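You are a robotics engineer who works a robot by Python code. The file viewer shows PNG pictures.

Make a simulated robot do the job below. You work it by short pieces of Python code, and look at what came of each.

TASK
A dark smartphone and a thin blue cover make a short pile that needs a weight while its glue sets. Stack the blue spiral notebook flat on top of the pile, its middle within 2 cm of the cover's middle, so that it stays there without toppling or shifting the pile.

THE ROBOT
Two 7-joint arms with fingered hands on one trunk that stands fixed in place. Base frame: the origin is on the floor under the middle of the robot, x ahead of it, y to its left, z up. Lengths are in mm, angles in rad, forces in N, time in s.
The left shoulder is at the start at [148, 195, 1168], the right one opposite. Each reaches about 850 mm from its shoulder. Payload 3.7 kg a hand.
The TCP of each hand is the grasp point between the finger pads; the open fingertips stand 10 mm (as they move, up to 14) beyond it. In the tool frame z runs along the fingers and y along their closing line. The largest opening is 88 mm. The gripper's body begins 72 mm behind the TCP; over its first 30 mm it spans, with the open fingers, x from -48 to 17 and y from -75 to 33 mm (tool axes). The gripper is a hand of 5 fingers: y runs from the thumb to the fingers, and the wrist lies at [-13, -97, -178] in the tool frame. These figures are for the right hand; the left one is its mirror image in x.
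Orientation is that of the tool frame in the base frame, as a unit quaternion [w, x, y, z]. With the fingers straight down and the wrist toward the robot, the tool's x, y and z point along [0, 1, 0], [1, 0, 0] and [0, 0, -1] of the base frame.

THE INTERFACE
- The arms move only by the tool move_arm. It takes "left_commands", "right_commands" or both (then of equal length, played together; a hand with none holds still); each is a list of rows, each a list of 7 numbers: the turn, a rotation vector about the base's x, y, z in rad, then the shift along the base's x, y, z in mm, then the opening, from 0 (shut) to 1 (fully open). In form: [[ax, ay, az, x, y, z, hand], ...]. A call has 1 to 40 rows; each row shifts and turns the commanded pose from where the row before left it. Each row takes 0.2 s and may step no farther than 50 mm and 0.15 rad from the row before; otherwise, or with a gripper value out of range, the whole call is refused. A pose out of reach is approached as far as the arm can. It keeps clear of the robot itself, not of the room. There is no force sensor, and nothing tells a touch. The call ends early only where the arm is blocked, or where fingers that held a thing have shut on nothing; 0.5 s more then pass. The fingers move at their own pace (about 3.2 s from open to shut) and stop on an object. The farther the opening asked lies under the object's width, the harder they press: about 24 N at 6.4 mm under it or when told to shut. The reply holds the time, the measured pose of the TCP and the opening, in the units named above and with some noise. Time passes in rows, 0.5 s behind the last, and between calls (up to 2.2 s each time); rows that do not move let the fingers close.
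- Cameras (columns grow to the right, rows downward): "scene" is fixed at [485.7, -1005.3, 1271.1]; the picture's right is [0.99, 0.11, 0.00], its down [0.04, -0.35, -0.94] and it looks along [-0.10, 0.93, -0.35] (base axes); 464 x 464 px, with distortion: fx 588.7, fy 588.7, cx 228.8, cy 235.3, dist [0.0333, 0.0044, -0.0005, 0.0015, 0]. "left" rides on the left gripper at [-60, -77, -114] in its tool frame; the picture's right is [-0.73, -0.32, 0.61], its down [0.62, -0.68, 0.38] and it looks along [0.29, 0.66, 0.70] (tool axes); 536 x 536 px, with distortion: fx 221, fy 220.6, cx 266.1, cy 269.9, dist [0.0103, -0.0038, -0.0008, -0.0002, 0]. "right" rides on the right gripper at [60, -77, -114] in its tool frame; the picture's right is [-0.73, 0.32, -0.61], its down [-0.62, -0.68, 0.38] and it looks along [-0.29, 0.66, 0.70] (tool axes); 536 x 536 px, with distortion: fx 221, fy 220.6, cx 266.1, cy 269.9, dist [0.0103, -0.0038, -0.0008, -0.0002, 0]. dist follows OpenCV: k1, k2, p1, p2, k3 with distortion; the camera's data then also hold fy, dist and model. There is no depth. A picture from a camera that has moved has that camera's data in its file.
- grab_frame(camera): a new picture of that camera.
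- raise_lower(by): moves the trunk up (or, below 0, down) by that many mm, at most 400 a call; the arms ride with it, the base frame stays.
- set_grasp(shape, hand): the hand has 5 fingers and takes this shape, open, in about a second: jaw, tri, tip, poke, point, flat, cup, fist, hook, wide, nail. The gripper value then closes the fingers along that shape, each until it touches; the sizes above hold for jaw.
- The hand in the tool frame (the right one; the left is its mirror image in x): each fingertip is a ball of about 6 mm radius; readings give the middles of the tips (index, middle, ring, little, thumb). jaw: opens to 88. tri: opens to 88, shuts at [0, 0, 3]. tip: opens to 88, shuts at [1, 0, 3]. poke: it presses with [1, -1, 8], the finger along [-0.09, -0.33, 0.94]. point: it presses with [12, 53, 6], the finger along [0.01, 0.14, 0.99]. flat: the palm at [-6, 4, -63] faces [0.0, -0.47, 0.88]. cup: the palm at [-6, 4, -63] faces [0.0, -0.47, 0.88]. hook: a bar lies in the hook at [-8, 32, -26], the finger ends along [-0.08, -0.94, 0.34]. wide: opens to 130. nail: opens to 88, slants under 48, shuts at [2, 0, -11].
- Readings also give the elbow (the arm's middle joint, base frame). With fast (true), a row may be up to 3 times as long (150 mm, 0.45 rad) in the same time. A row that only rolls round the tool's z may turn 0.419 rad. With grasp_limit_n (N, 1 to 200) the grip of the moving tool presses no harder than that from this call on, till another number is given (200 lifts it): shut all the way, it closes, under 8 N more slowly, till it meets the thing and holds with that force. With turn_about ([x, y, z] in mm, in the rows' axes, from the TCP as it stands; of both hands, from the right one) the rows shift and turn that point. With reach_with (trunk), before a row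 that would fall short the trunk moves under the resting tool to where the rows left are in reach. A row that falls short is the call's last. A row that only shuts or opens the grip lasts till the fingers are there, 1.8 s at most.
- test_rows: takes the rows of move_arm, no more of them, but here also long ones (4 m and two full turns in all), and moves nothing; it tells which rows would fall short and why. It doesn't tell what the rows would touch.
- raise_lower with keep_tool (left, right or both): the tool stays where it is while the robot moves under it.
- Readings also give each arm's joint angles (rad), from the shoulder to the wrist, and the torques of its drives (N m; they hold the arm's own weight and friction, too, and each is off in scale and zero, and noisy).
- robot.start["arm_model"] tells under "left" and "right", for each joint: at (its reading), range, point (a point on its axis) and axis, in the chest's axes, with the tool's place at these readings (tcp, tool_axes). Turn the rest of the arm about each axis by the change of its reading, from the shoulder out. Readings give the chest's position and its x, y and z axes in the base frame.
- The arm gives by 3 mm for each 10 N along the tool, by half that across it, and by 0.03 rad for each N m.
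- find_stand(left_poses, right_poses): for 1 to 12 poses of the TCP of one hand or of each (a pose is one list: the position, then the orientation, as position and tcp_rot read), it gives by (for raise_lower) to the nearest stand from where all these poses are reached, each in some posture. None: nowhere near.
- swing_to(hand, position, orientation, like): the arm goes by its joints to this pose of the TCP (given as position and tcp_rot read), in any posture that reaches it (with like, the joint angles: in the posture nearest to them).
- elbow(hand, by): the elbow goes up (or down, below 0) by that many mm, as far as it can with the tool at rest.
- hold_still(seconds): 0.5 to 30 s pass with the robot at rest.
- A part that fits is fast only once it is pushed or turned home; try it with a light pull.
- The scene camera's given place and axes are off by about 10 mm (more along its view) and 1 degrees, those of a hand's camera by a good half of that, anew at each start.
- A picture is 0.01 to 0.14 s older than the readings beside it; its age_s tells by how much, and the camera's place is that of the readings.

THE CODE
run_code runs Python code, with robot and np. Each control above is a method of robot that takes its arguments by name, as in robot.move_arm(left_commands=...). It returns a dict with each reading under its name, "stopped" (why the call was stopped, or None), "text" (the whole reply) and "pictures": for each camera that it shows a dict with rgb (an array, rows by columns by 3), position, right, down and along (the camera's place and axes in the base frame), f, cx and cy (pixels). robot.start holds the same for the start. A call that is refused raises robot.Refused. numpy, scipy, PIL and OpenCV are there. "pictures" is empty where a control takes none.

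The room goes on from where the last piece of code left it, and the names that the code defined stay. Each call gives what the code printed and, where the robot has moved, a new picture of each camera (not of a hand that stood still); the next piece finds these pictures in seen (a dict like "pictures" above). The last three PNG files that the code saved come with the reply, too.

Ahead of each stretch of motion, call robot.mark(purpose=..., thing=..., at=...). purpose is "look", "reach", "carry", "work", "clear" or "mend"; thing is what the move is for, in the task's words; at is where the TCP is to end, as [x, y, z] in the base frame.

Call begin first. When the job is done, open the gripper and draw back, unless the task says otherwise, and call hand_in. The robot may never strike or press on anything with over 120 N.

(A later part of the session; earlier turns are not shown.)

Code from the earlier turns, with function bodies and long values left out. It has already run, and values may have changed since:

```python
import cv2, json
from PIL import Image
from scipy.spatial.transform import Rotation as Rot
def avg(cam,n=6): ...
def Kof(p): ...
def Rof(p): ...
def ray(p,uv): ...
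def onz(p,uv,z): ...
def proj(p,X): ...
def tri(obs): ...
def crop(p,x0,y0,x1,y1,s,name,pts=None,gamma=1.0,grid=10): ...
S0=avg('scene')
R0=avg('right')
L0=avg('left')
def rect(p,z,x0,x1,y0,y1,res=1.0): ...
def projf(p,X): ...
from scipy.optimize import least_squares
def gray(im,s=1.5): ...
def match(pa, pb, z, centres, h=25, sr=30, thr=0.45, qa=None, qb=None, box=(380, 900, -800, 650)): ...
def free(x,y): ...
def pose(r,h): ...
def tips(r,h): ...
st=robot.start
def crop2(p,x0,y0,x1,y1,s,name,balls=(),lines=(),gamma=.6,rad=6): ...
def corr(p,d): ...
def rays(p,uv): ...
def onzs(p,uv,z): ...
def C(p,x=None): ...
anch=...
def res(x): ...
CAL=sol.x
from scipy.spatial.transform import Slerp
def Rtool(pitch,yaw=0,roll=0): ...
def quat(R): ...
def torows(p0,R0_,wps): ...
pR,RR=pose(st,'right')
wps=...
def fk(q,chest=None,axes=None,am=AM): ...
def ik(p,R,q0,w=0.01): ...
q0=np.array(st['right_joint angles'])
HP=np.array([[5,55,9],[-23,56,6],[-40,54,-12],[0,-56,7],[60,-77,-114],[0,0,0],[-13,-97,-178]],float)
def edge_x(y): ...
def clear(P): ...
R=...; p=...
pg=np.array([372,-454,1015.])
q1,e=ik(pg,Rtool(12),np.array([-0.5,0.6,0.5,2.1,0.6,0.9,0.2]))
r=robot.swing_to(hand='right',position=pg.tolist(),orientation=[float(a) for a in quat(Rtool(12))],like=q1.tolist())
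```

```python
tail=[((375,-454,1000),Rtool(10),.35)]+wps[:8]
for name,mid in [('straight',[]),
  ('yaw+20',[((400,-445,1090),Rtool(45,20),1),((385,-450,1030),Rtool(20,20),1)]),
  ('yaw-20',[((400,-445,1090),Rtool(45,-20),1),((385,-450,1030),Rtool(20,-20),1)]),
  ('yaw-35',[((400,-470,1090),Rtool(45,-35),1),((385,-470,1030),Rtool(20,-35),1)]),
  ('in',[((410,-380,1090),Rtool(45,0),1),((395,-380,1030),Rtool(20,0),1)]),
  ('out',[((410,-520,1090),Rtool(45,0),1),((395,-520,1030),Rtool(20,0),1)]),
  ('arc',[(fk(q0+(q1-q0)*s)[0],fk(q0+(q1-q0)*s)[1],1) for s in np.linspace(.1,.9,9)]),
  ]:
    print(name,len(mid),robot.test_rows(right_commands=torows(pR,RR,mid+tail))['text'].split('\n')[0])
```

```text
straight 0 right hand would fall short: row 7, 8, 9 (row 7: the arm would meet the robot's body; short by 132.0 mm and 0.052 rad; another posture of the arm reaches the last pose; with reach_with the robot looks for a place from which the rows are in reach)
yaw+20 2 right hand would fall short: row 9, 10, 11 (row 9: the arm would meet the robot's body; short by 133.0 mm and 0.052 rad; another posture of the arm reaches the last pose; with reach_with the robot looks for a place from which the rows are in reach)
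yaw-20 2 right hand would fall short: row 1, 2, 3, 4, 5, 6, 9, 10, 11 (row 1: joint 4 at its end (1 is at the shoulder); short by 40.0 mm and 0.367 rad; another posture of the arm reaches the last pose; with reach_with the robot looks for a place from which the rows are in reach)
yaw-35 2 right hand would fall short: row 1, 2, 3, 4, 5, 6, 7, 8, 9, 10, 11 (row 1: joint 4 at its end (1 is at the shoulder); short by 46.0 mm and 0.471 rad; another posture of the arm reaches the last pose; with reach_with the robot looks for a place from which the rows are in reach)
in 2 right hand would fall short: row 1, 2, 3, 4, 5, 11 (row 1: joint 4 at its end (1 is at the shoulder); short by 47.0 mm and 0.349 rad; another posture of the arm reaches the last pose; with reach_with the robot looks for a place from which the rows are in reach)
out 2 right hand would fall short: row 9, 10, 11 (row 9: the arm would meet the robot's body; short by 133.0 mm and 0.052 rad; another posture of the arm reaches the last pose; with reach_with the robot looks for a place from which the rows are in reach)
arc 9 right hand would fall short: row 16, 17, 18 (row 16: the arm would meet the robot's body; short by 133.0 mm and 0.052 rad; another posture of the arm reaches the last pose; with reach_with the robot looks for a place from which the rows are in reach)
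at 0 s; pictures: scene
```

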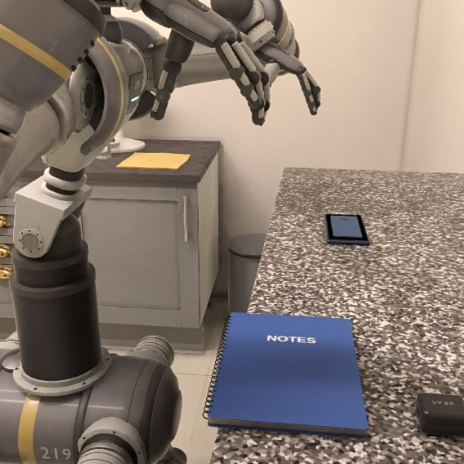

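```python
head=[((375,-454,1000),Rtool(10),.35)]+wps[:4]
def place(yaw):
    c=np.array([590,3,0]);d=np.array([np.cos(np.radians(yaw)),np.sin(np.radians(yaw)),0]);b=c-62*d
    return [(b+[0,0,970],Rtool(5,yaw),.35),(b+[0,0,935],Rtool(10,yaw),.35),(b+[0,0,940],Rtool(30,yaw),.35),(b-30*d+[0,0,945],Rtool(30,yaw),.35)]
for name,mid,yaw in [('yaw30 mid',[((500,-200,975),Rtool(0,30),.35),((535,-30,975),Rtool(0,30),.35)],0),
   ('fwd',[((540,-400,1020),Rtool(10,0),.35),((560,-30,1020),Rtool(10,0),.35)],0),
   ('pitch',[((500,-400,1000),Rtool(20,0),.35),((530,-30,1000),Rtool(20,0),.35)],0),
   ('high',[((500,-400,1060),Rtool(0,0),.35),((530,-100,1060),Rtool(0,0),.35)],0),
   ('y15',[((480,-220,975),Rtool(0,10),.35)],15),
   ('y20',[((480,-220,975),Rtool(0,10),.35)],20),
   ('y25',[((480,-220,975),Rtool(0,10),.35)],25),
   ]:
    print(name,len(head+mid),robot.test_rows(right_commands=torows(pR,RR,head+mid+place(yaw)))['text'].split('\n')[0])
# own simulation of a least-motion follower
def follow(q,p0,R0_,w,n=12):
    out=[]
    for p1,R1,_ in w:
        sl=Slerp([0,1],Rot.from_matrix([R0_,R1]))
        for s in np.linspace(0,1,n+1)[1:]:
            q,e=ik(np.array(p0)+(np.array(p1)-p0)*s,sl(s).as_matrix(),q,w=.03)
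        out.append((q,e));p0=np.array(p1,float);R0_=R1
    return out
for q,e in follow(q0,pR,RR,head+[((480,-220,975),Rtool(0,10),.35)]+place(20)): print(q.round(2),round(e,3),fk(q)[2][3].round())
```

```text
yaw30 mid 7 right hand would fall short: row 8, 9, 10, 11 (row 8: the arm would meet the robot's body; short by 21.0 mm and 0.314 rad; another posture of the arm reaches the last pose; with reach_with the robot looks for a place from which the rows are in reach)
fwd 7 every row is in reach
pitch 7 every row is in reach
high 7 right hand would fall short: row 7, 8, 9, 10, 11 (row 7: the arm would meet the robot's body; short by 36.0 mm and 0.0 rad; another posture of the arm reaches the last pose; with reach_with the robot looks for a place from which the rows are in reach)
y15 6 every row is in reach
y20 6 every row is in reach
y25 6 every row is in reach
[ 0.51 -0.15  1.59  2.14  1.86 -1.46 -1.16] 0.0 [ 204. -174.  839.]
[ 0.56 -0.2   1.63  1.78  2.01 -1.62 -1.53] 0.0 [ 219. -160.  843.]
[ 0.61 -0.19  1.58  1.75  1.94 -1.58 -1.58] 0.0 [ 239. -160.  848.]
[ 0.59 -0.2   1.6   1.76  1.97 -1.6  -1.56] 0.0 [ 232. -160.  846.]
[ 0.65 -0.2   1.54  1.94  1.89 -1.49 -1.41] 0.0 [ 251. -159.  852.]
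[-0.03 -0.4   0.53  2.23  2.17 -0.91 -1.96] 0.0 [ 60. -79. 868.]
[-0.07 -0.4  -0.09  2.12  1.99 -0.62 -2.22] 0.0 [ 55. -62. 876.]
[-0.09 -0.38 -0.07  2.08  1.96 -0.6  -2.21] 0.0 [ 48. -69. 876.]
[-0.1  -0.4  -0.15  2.32  0.85 -0.54 -1.19] 0.001 [ 47. -61. 880.]
[-0.19 -0.36 -0.17  2.4   0.88 -0.53 -1.19] 0.0 [ 18. -72. 886.]
at 0 s; pictures: scene
```

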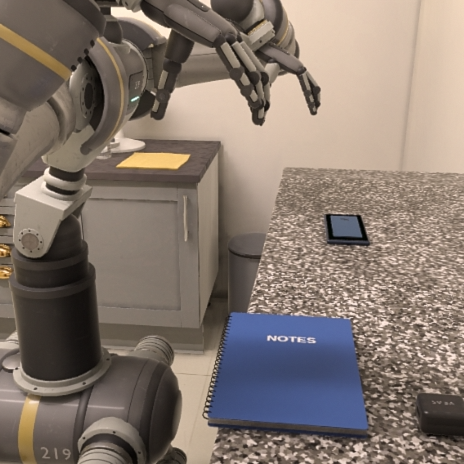

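```python
done=None
for pg,pit,like in [((380,-470,1035),15,[-0.5,0.6,0.5,2.1,0.6,0.9,0.2]),
                    ((380,-470,1035),15,[-0.3,0.1,1.0,2.1,-0.3,0.7,1.0]),
                    ((385,-480,1060),20,[-0.5,0.6,0.5,2.1,0.6,0.9,0.2]),
                    ((385,-480,1060),20,[-0.6,1.0,0.4,2.1,1.1,1.0,0.0])]:
    pg=np.array(pg,float);q1,e=ik(pg,Rtool(pit),np.array(like))
    c=min(clear(fk(q0+(q1-q0)*s)[0]+HP@fk(q0+(q1-q0)*s)[1].T) for s in np.linspace(0,1,21))
    print(pg,pit,q1.round(2),round(e,4),round(c),fk(q1)[2][3].round())
    if c<35 or e>.003: continue
    try:
        r=robot.swing_to(hand='right',position=pg.tolist(),orientation=[float(a) for a in quat(Rtool(pit))],like=q1.tolist());done=r;break
    except robot.Refused as ex: print('refused',ex)
if done:
    print(r['text']);p,R=pose(r,'right')
    print(robot.test_rows(right_commands=torows(p,R,wps))['text'])
```

```text
[ 380. -470. 1035.] 15 [-0.91  0.56  0.9   2.21  0.69  0.63  0.38] 0.0001 61 [-101. -390. 1064.]
refused it found no way there; nothing moved
[ 380. -470. 1035.] 15 [-0.52  0.3   1.    2.21 -0.24  0.52  1.23] 0.0001 75 [ -76. -318.  953.]
refused it found no way there; nothing moved
[ 385. -480. 1060.] 20 [-0.99  0.58  1.05  2.25  0.72  0.5   0.47] 0.0001 85 [-103. -399. 1090.]
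refused it found no way there; nothing moved
[ 385. -480. 1060.] 20 [-1.15  0.66  1.06  2.25  0.96  0.63  0.26] 0.0002 77 [ -97. -419. 1134.]
refused it found no way there; nothing moved
at 0 s; pictures: scene
```

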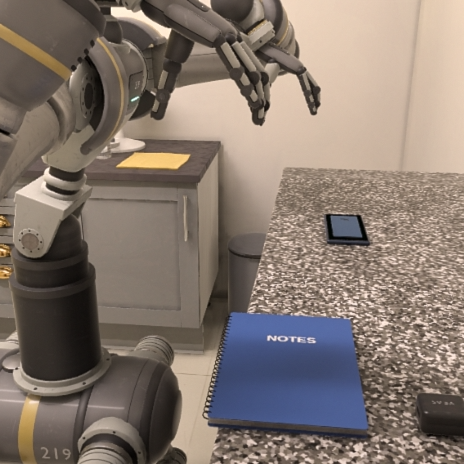

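```python
from scipy.interpolate import CubicSpline, PchipInterpolator
def smooth(keys,n,ease=True):
    # keys: (s, x,y,z, pitch,yaw,roll, grip)
    K=np.array(keys,float);f=PchipInterpolator(K[:,0],K[:,1:]);u=np.linspace(0,1,n+1)[1:]
    if ease: u=.5*u+.5*(3*u*u-2*u**3)
    return [(v[:3],Rtool(*v[3:6]),float(np.clip(v[6],0,1))) for v in f(u)]
CMD=[pR.copy(),RR.copy()]
def go(w,test=False,**kw):
    global r
    rows=torows(CMD[0],CMD[1],w)
    if test: return robot.test_rows(right_commands=rows)['text'].split('\n')[0]
    r=robot.move_arm(right_commands=rows,**kw)
    if r['stopped'] is None: CMD[0]=np.array(w[-1][0],float);CMD[1]=w[-1][1]
    else: CMD[0],CMD[1]=pose(r,'right')
    print('\n'.join(l for l in r['text'].split('\n') if not l.startswith('left_')));return r
w=smooth([(0,*pR,90,0,0,1),(.4,430,-450,1085,48,0,0,.7),(.72,398,-454,990,14,0,0,.45),(1,392,-454,911,0,0,0,.4)],18)
for a in w: print(a[0].round(),end=' ')
t=go(w,test=True);print(t)
if t.startswith('every'):
    robot.mark(purpose="reach",thing="blue spiral notebook",at=[392,-454,911])
    go(w)
```

```text
[ 412. -439. 1174.] [ 416. -441. 1165.] [ 421. -442. 1154.] [ 424. -444. 1142.] [ 427. -446. 1128.] [ 429. -448. 1112.] [ 430. -449. 1095.] [ 429. -451. 1077.] [ 423. -452. 1057.] [ 414. -453. 1036.] [ 405. -454. 1015.] [ 399. -454.  995.] [ 396. -454.  977.] [ 395. -454.  960.] [ 393. -454.  944.] [ 393. -454.  931.] [ 392. -454.  920.] [ 392. -454.  911.] every row is in reach
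t: 4.1
right_position: [390.8, -453.8, 910.4]
right_tcp_rot: [0.5, 0.5, 0.501, 0.499]
right_finger_gap: 36.2
right_shape: jaw
right_fingertips: [[5.1, 23.7, 1.9], [-8.6, 23.2, 3.9], [-22.9, 24.7, -0.3], [-36.0, 25.5, -10.6], [0.3, -25.0, 3.2]]
right_joint angles: [0.112, -0.105, 1.133, 1.78, 2.423, -1.211, -1.838]
right_joint torques: [0.85, 6.54, 0.81, 4.91, 0.35, -0.18, 0.0]
right_elbow: [84.3, -189.0, 837.6]
right joints allow a turn about the tool's z of: [0.698, -1.92]
trunk travel left (down, up): [-189.0, 226.0]
chest position: [130.2, 0.2, 1174.3]
chest axes: [[0.9428, 0.0, -0.3333], [0.0, 1.0, 0.0], [0.3333, 0.0, 0.9428]]
at 4 s; pictures: scene, right
```

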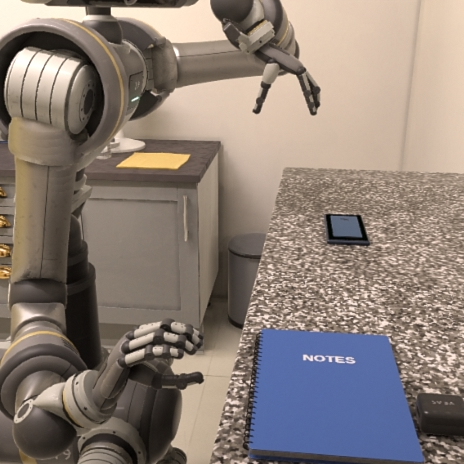

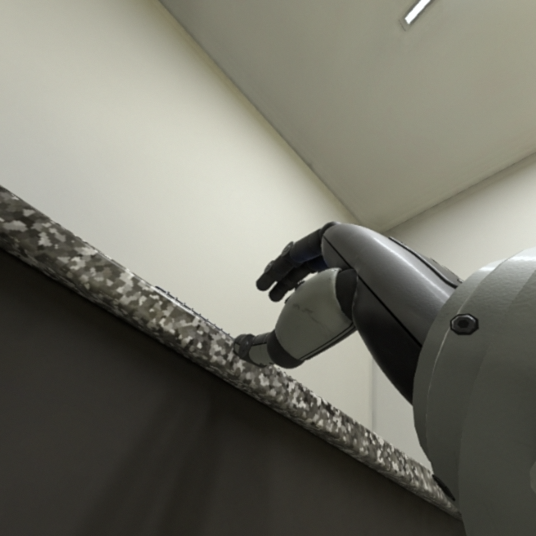

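```python
r1=r
S1=avg('scene');S1['cam']='scene';R1=avg('right');R1['cam']='right';L1=avg('left');L1['cam']='left'
crop(S1,225,315,464,464,6,'a.png',gamma=.7)
crop2(C(S1),0,280,260,464,6,'b.png',tips(r1,'right'))
d=np.abs(S1['rgb'].astype(int)-S0['rgb']).astype(np.uint8)
a=rect(C(S1),916,380,720,-700,150);b=rect(C(S0),916,380,720,-700,150)
Image.fromarray(np.hstack([np.vstack([b,a]),cv2.resize(np.clip(d.astype(int)*3,0,255).astype(np.uint8),(680,680))])).save('c.png')
```

```text
at 4 s; pictures: a.png, b.png, c.png
```

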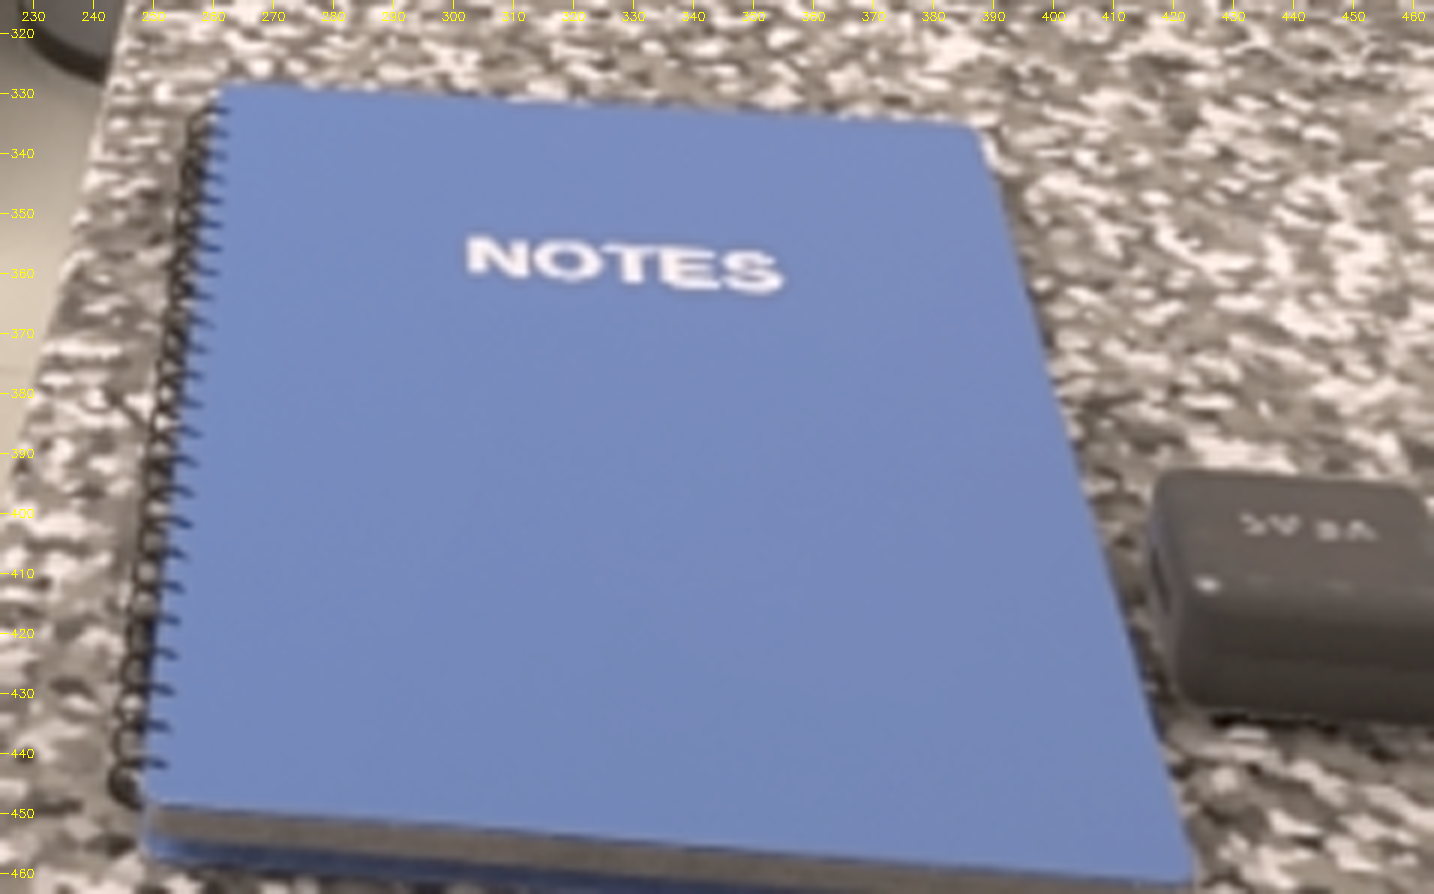

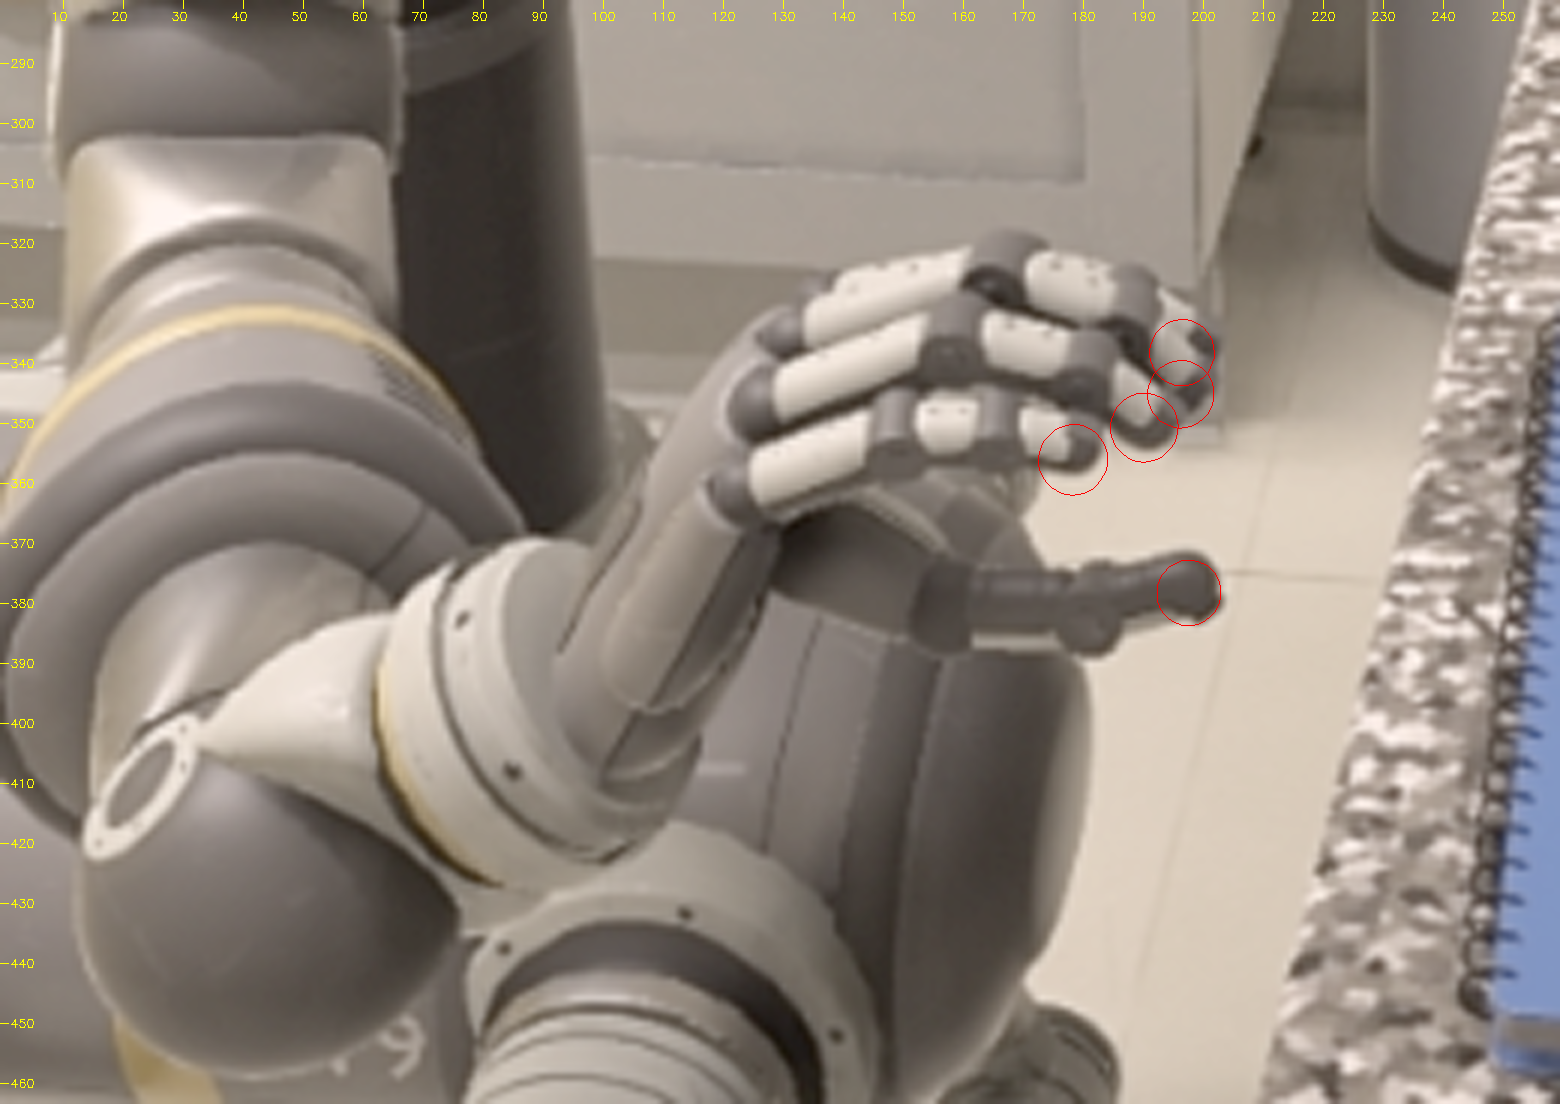

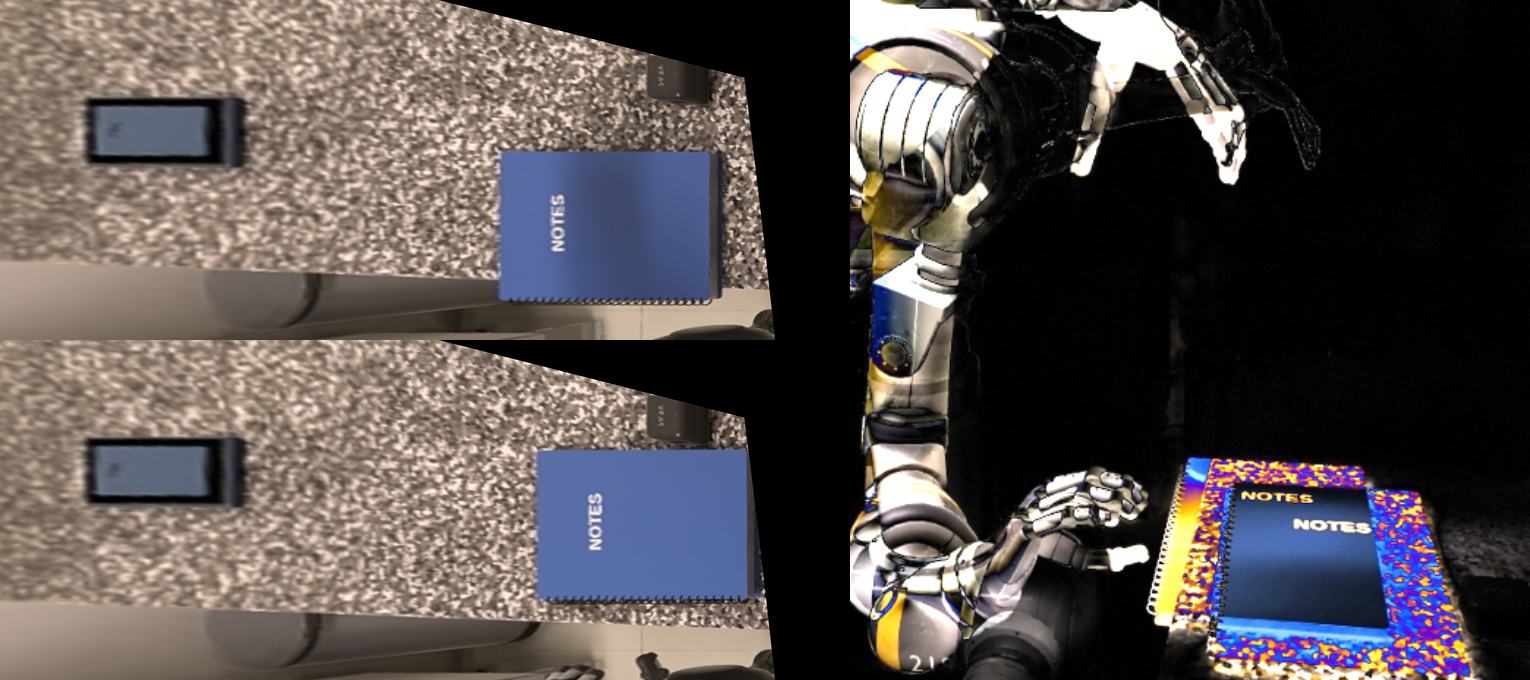

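```python
t1=tips(r1,'right')
anch+= [(S1,t1[4],(197.4,377.0),.7),(S1,t1[2],(190,349.3),1)]
sol=least_squares(res,CAL,loss='soft_l1',x_scale=[1,1,1,.002,.002,.002]*3+[1]);CAL=sol.x;ZT=CAL[18];print(CAL,sol.fun[-4:])
S=C(S1)
E=onzs(S,[(218,428),(213,450),(246.8,312.5),(284,168)],ZT);print(E)
ec=np.polyfit(E[:,1],E[:,0],1)
def edge_x(y): return np.polyval(ec,y)
nb=onzs(S,[(260.5,328.2),(387.3,335.6),(424,462.3),(248,448.2)],ZT+11.3);print(nb,nb.mean(0),edge_x(nb.mean(0)[1]))
ys=np.array([-250,-1100.])
lines=[np.c_[edge_x(ys),ys,[ZT,ZT]],np.c_[edge_x(ys),ys,[ZT-30,ZT-30]],nb[[0,3]]]
crop2(C(R1),60,200,380,460,4,'a.png',t1,lines,gamma=.45)
print('floor line',onzs(C(R0),[(95,362),(205,427),(270,462)],0),onzs(C(L0),[(346,413),(386,395),(530,328)],0))
for z in (800,850,875): print(z,onzs(C(R0),[(425,515)],z),onzs(C(L0),[(233,440)],z))
```

```text
[  3.994   3.814 -10.133  -0.002  -0.002   0.      2.395   1.368  -7.422
  -0.005   0.001  -0.01   -1.87    0.997   2.72    0.008  -0.007  -0.005
 903.788] [0.091 0.289 0.075 0.373]
[[ 431.037 -560.256  903.788]
 [ 430.322 -590.389  903.788]
 [ 439.751 -327.733  903.788]
 [ 471.51   457.093  903.788]]
[[ 461.003 -386.954  915.088]
 [ 610.592 -387.286  915.088]
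 [ 611.219 -597.437  915.088]
 [ 462.296 -597.818  915.088]] [ 536.277 -492.374  915.088] 433.7650303727003
floor line [[  456.164  -356.618     0.   ]
 [  427.015  -974.089     0.   ]
 [  419.666 -1436.337     0.   ]] [[ 487.288  444.464    0.   ]
 [ 477.542  236.619    0.   ]
 [ 456.428 -339.041    0.   ]]
800 [[  420.29  -1448.302   800.   ]] [[477.474 402.869 800.   ]]
850 [[  410.89  -1341.632   850.   ]] [[467.903 354.146 850.   ]]
875 [[  406.19  -1288.296   875.   ]] [[463.118 329.785 875.   ]]
at 4 s; pictures: a.png
```

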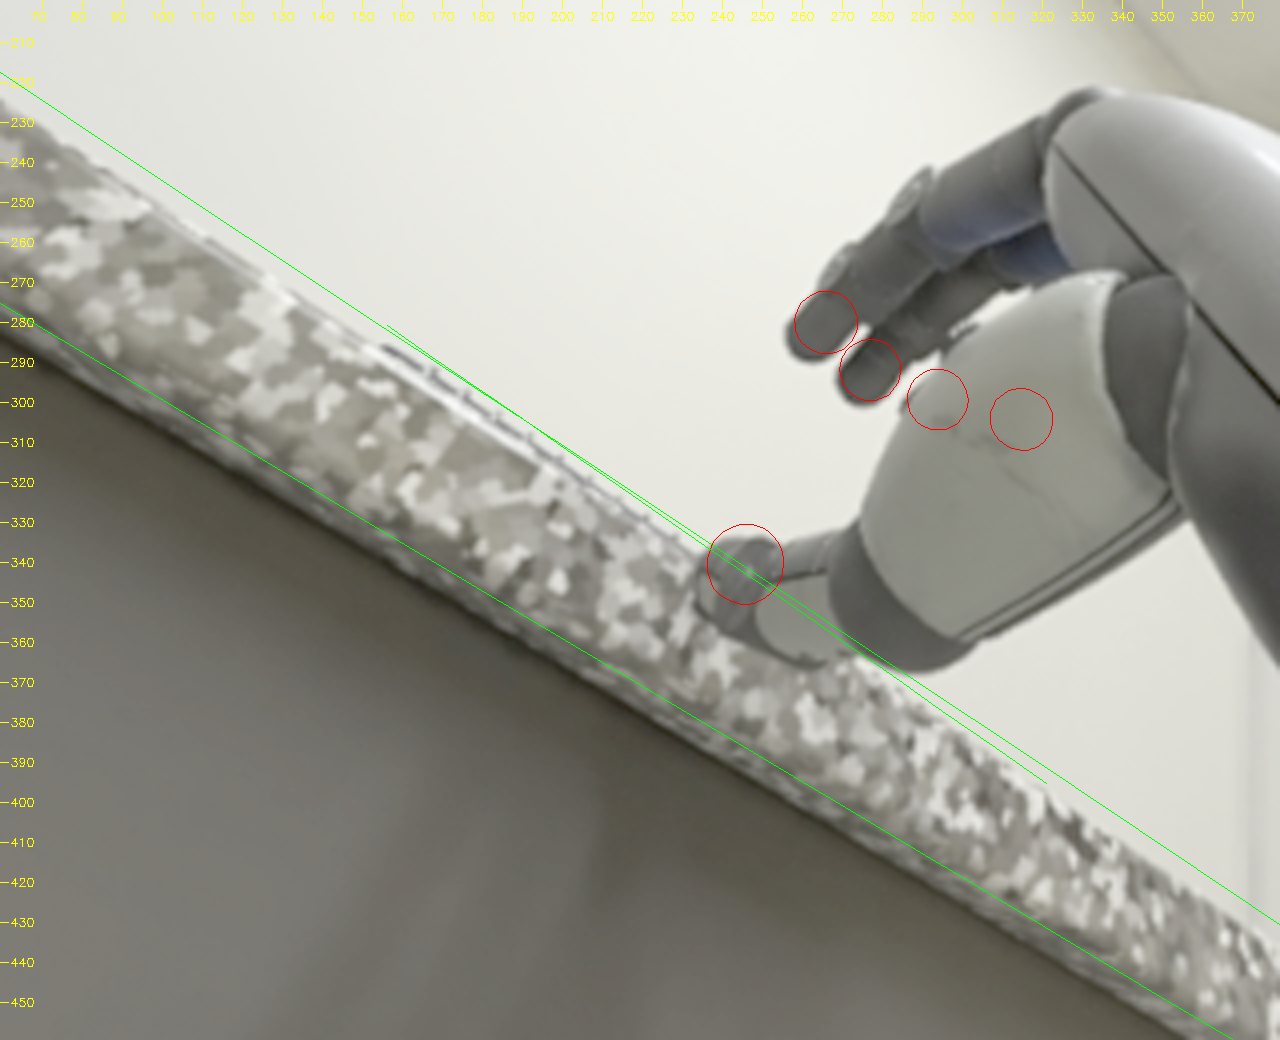

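```python
for P,rr in ((R0,st),(R1,r1)):
    p,R=pose(rr,'right');print(R.T@(P['position']-p),(Rof(P)@R).round(3))
g=robot.grab_frame(camera='right');print(g['text'])
FT=np.array([-2,49.4,2.7]) # between index and middle tips, open
ZN=ZT+11.3;YN=-492
def at_tip(X,pit,tip=FT,yaw=0): return np.array(X,float)-Rtool(pit,yaw)@tip
pa=at_tip((483,YN-2,ZN+5.7+6),36);print(pa)
w=smooth([(0,*CMD[0],0,0,0,.4),(.6,405,YN+6,pa[2]+12,27,0,0,1),(1,*pa,36,0,0,1)],13)
for p,R,gg in w:
    h=6+44*gg;print(p.round(),round(gg,2),'thumb',(p+R@[0,-h,2]).round(),'fing',(p+R@[0,h,3]).round())
w2=[(at_tip((483-62*s,YN-2,ZN+3),36-30*s),Rtool(36-30*s),1) for s in np.linspace(0,1,8)]
print(go(w+w2+[((421,YN,910),Rtool(0),0)],test=True))
```

```text
[  58.938  -76.362 -114.776] [[-0.728  0.322 -0.606]
 [-0.623 -0.681  0.386]
 [-0.288  0.658  0.696]]
[  58.555  -77.508 -112.545] [[-0.726  0.322 -0.607]
 [-0.623 -0.682  0.384]
 [-0.29   0.657  0.696]]
taken
[ 451.779 -492.     888.41 ]
[ 392. -458.  910.] 0.47 thumb [ 393. -458.  884.] fing [ 396. -458.  937.]
[ 393. -462.  910.] 0.57 thumb [ 391. -462.  879.] fing [ 399. -462.  940.]
[ 393. -467.  909.] 0.67 thumb [ 389. -467.  873.] fing [ 403. -467.  943.]
[ 395. -472.  907.] 0.78 thumb [ 387. -472.  868.] fing [ 408. -472.  946.]
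[ 397. -477.  906.] 0.88 thumb [ 385. -477.  863.] fing [ 414. -477.  947.]
[ 400. -481.  904.] 0.95 thumb [ 384. -481.  858.] fing [ 421. -481.  947.]
[ 403. -485.  902.] 0.99 thumb [ 384. -485.  856.] fing [ 427. -485.  945.]
[ 407. -487.  899.] 1.0 thumb [ 385. -487.  854.] fing [ 433. -487.  942.]
[ 415. -489.  897.] 1.0 thumb [ 391. -489.  853.] fing [ 443. -489.  938.]
[ 425. -490.  895.] 1.0 thumb [ 399. -490.  851.] fing [ 454. -490.  935.]
[ 435. -491.  892.] 1.0 thumb [ 409. -491.  850.] fing [ 466. -491.  932.]
[ 445. -492.  890.] 1.0 thumb [ 417. -492.  848.] fing [ 476. -492.  929.]
[ 452. -492.  888.] 1.0 thumb [ 424. -492.  847.] fing [ 484. -492.  927.]
every row is in reach
at 4 s; pictures: scene
```

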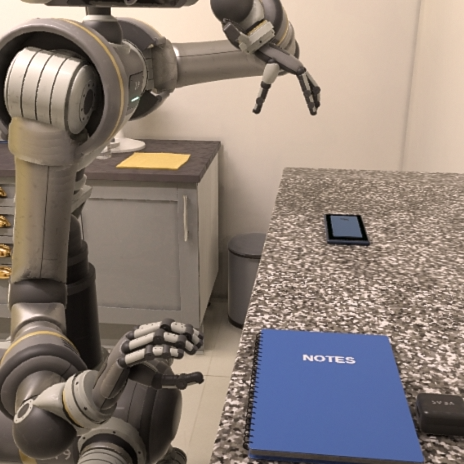

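```python
robot.mark(purpose="reach",thing="blue spiral notebook",at=pa.round().tolist())
go(w);r2=r
def snap(cam,n=4):
    P=avg(cam,n);P['cam']=cam;return P
S2=snap('scene');R2=snap('right')
crop2(C(S2),180,320,330,464,8,'a.png',tips(r2,'right'),[nb[[0,1,2,3,0]]])
crop2(C(R2),130,190,380,430,5,'b.png',tips(r2,'right'),[nb[[0,1,2,3,0]],lines[0]],gamma=.6)
print(tips(r2,'right'))
```

```text
t: 7.2
right_position: [452.3, -492.3, 890.2]
right_tcp_rot: [0.322, 0.629, 0.63, 0.321]
right_finger_gap: 82.1
right_shape: jaw
right_fingertips: [[4.5, 47.7, 2.8], [-9.1, 49.3, 4.1], [-23.2, 49.6, 0.6], [-35.1, 48.1, -15.8], [0.2, -49.3, 0.8]]
right_joint angles: [-0.199, 0.307, 0.845, 1.937, 1.974, -0.613, -1.325]
right_joint torques: [-0.76, 9.07, 4.1, 3.93, 0.13, 0.16, 0.03]
right_elbow: [5.3, -317.0, 888.5]
right joints allow a turn about the tool's z of: [0.349, -4.014]
trunk travel left (down, up): [-189.0, 226.0]
chest position: [129.5, 0.2, 1175.2]
chest axes: [[0.9438, 0.0, -0.3306], [0.0, 1.0, 0.0], [0.3306, 0.0, 0.9438]]
[[ 482.53  -487.711  927.193]
 [ 484.529 -501.309  927.753]
 [ 481.878 -515.406  930.075]
 [ 467.72  -527.299  938.497]
 [ 424.046 -492.194  849.791]]
at 7 s; pictures: scene, right, a.png, b.png
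```

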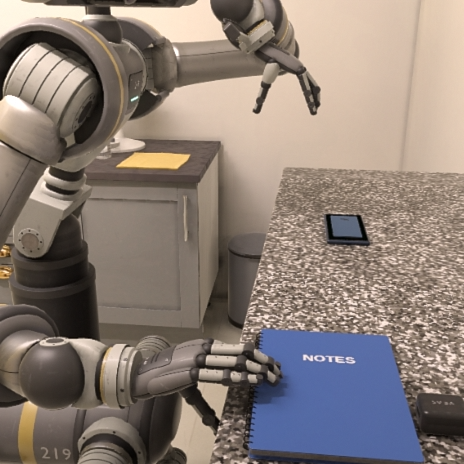

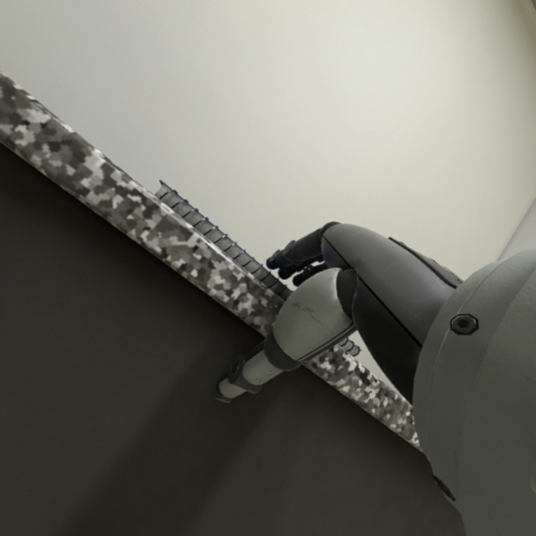

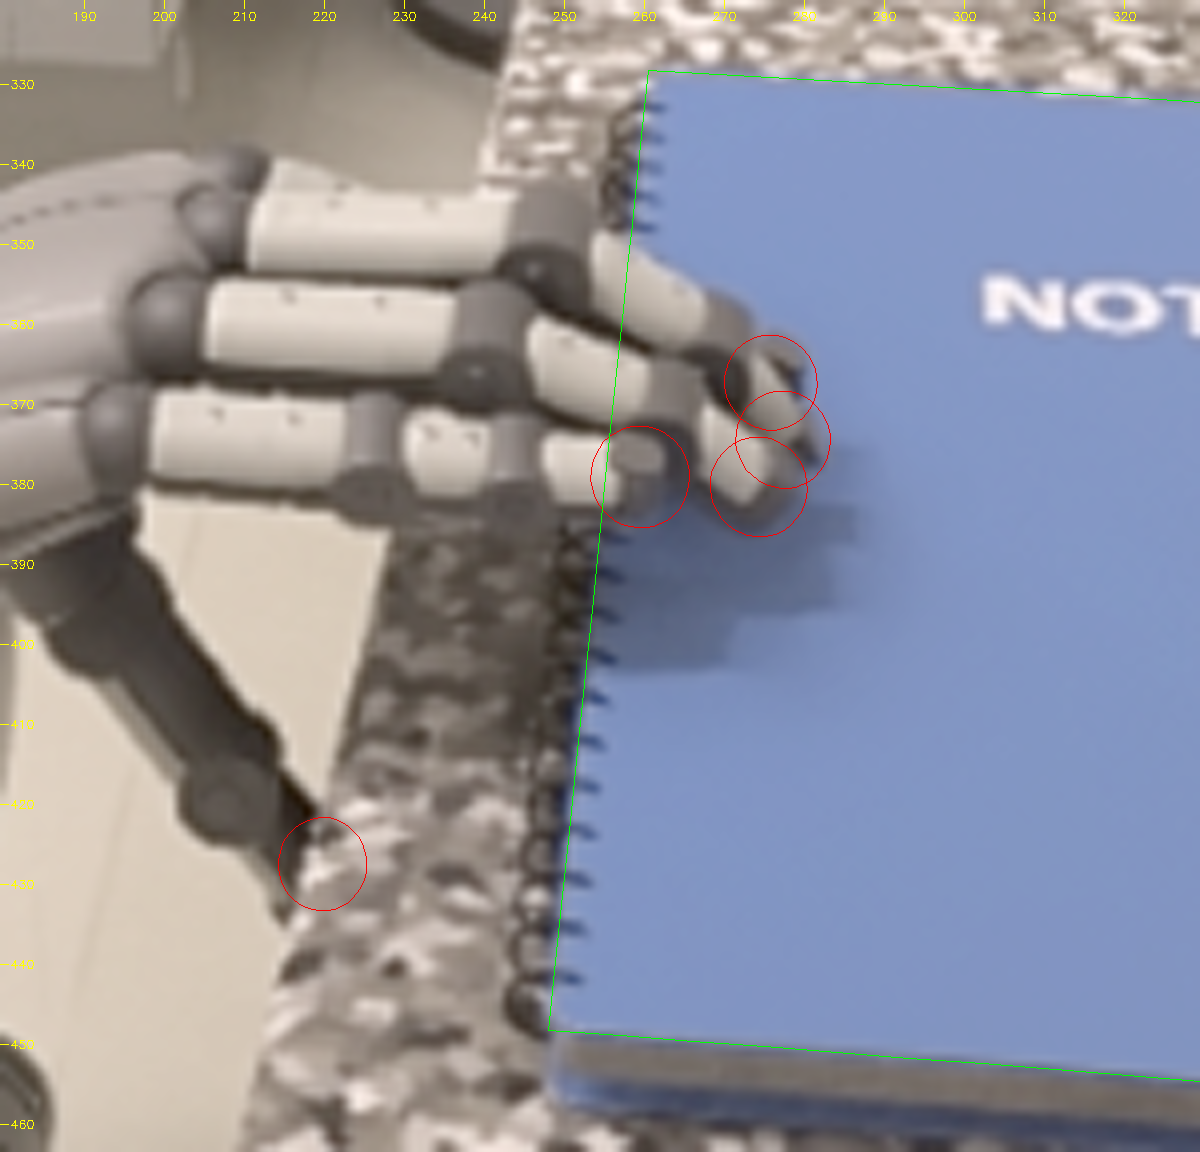

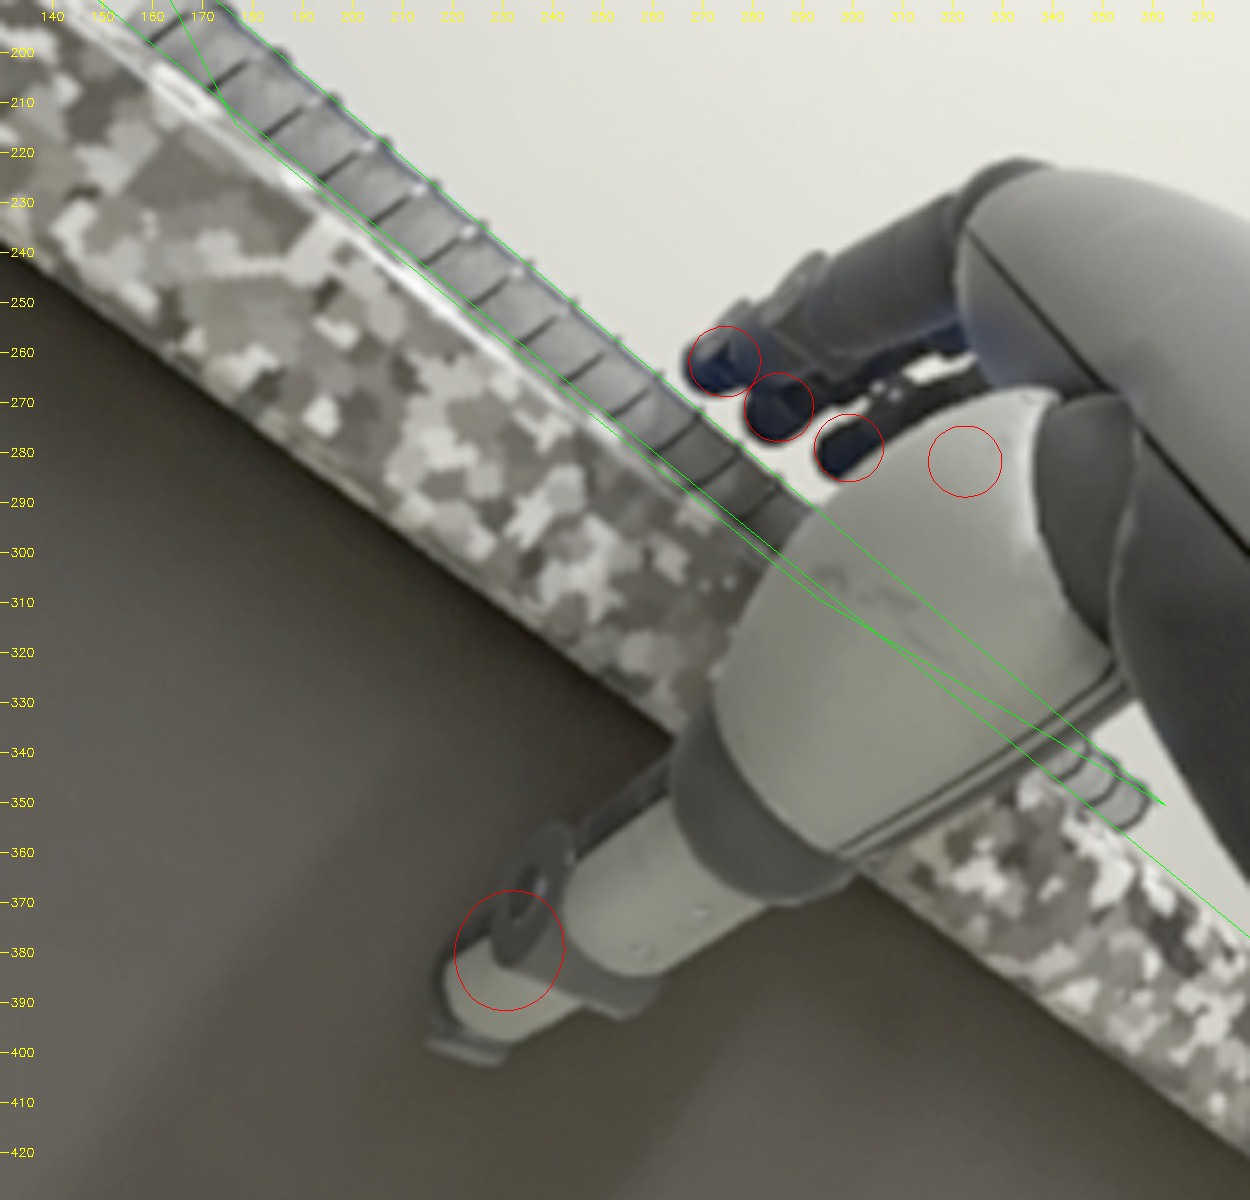

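```python
p0=CMD[0].copy()
w=[(p0+[0,0,-d],Rtool(36),1) for d in (4,7,9,9.7,9.7)]
u=np.linspace(0,1,11)[1:];u=.5*u+.5*(3*u*u-2*u**3)
w+=[(p0+[-58*s,0,-9.7],Rtool(36),1) for s in u]
robot.mark(purpose="work",thing="blue spiral notebook",at=w[-1][0].round().tolist())
go(w);r3=r
S3=snap('scene');R3=snap('right')
crop2(C(S3),130,310,430,464,5,'a.png',tips(r3,'right'),[nb[[0,1,2,3,0]]-[58,0,0]])
crop2(C(R3),130,170,380,430,5,'b.png',tips(r3,'right'),[nb[[0,3]]-[58,0,0],lines[0]],gamma=.6)
print(tips(r3,'right'))
```

```text
t: 10.7
right_position: [393.5, -492.1, 879.4]
right_tcp_rot: [0.322, 0.629, 0.63, 0.321]
right_finger_gap: 82.5
right_shape: jaw
right_fingertips: [[4.5, 47.7, 2.8], [-8.7, 50.0, 3.4], [-23.2, 49.6, 0.6], [-35.1, 48.1, -15.8], [0.2, -49.3, 0.8]]
right_joint angles: [-0.265, 0.188, 0.965, 1.953, 2.065, -0.759, -1.421]
right_joint torques: [-2.19, 7.87, 4.5, 3.68, 0.37, -0.08, -0.05]
right_elbow: [-20.6, -281.6, 892.7]
right joints allow a turn about the tool's z of: [1.571, -3.665]
trunk travel left (down, up): [-189.0, 226.0]
chest position: [129.6, 0.2, 1175.2]
chest axes: [[0.9437, 0.0, -0.3308], [0.0, 1.0, 0.0], [0.3308, 0.0, 0.9437]]
[[ 423.73  -487.511  916.393]
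 [ 425.572 -500.707  917.93 ]
 [ 423.078 -515.206  919.275]
 [ 408.92  -527.099  927.697]
 [ 365.246 -491.994  838.991]]
at 11 s; pictures: scene, right, a.png, b.png
```

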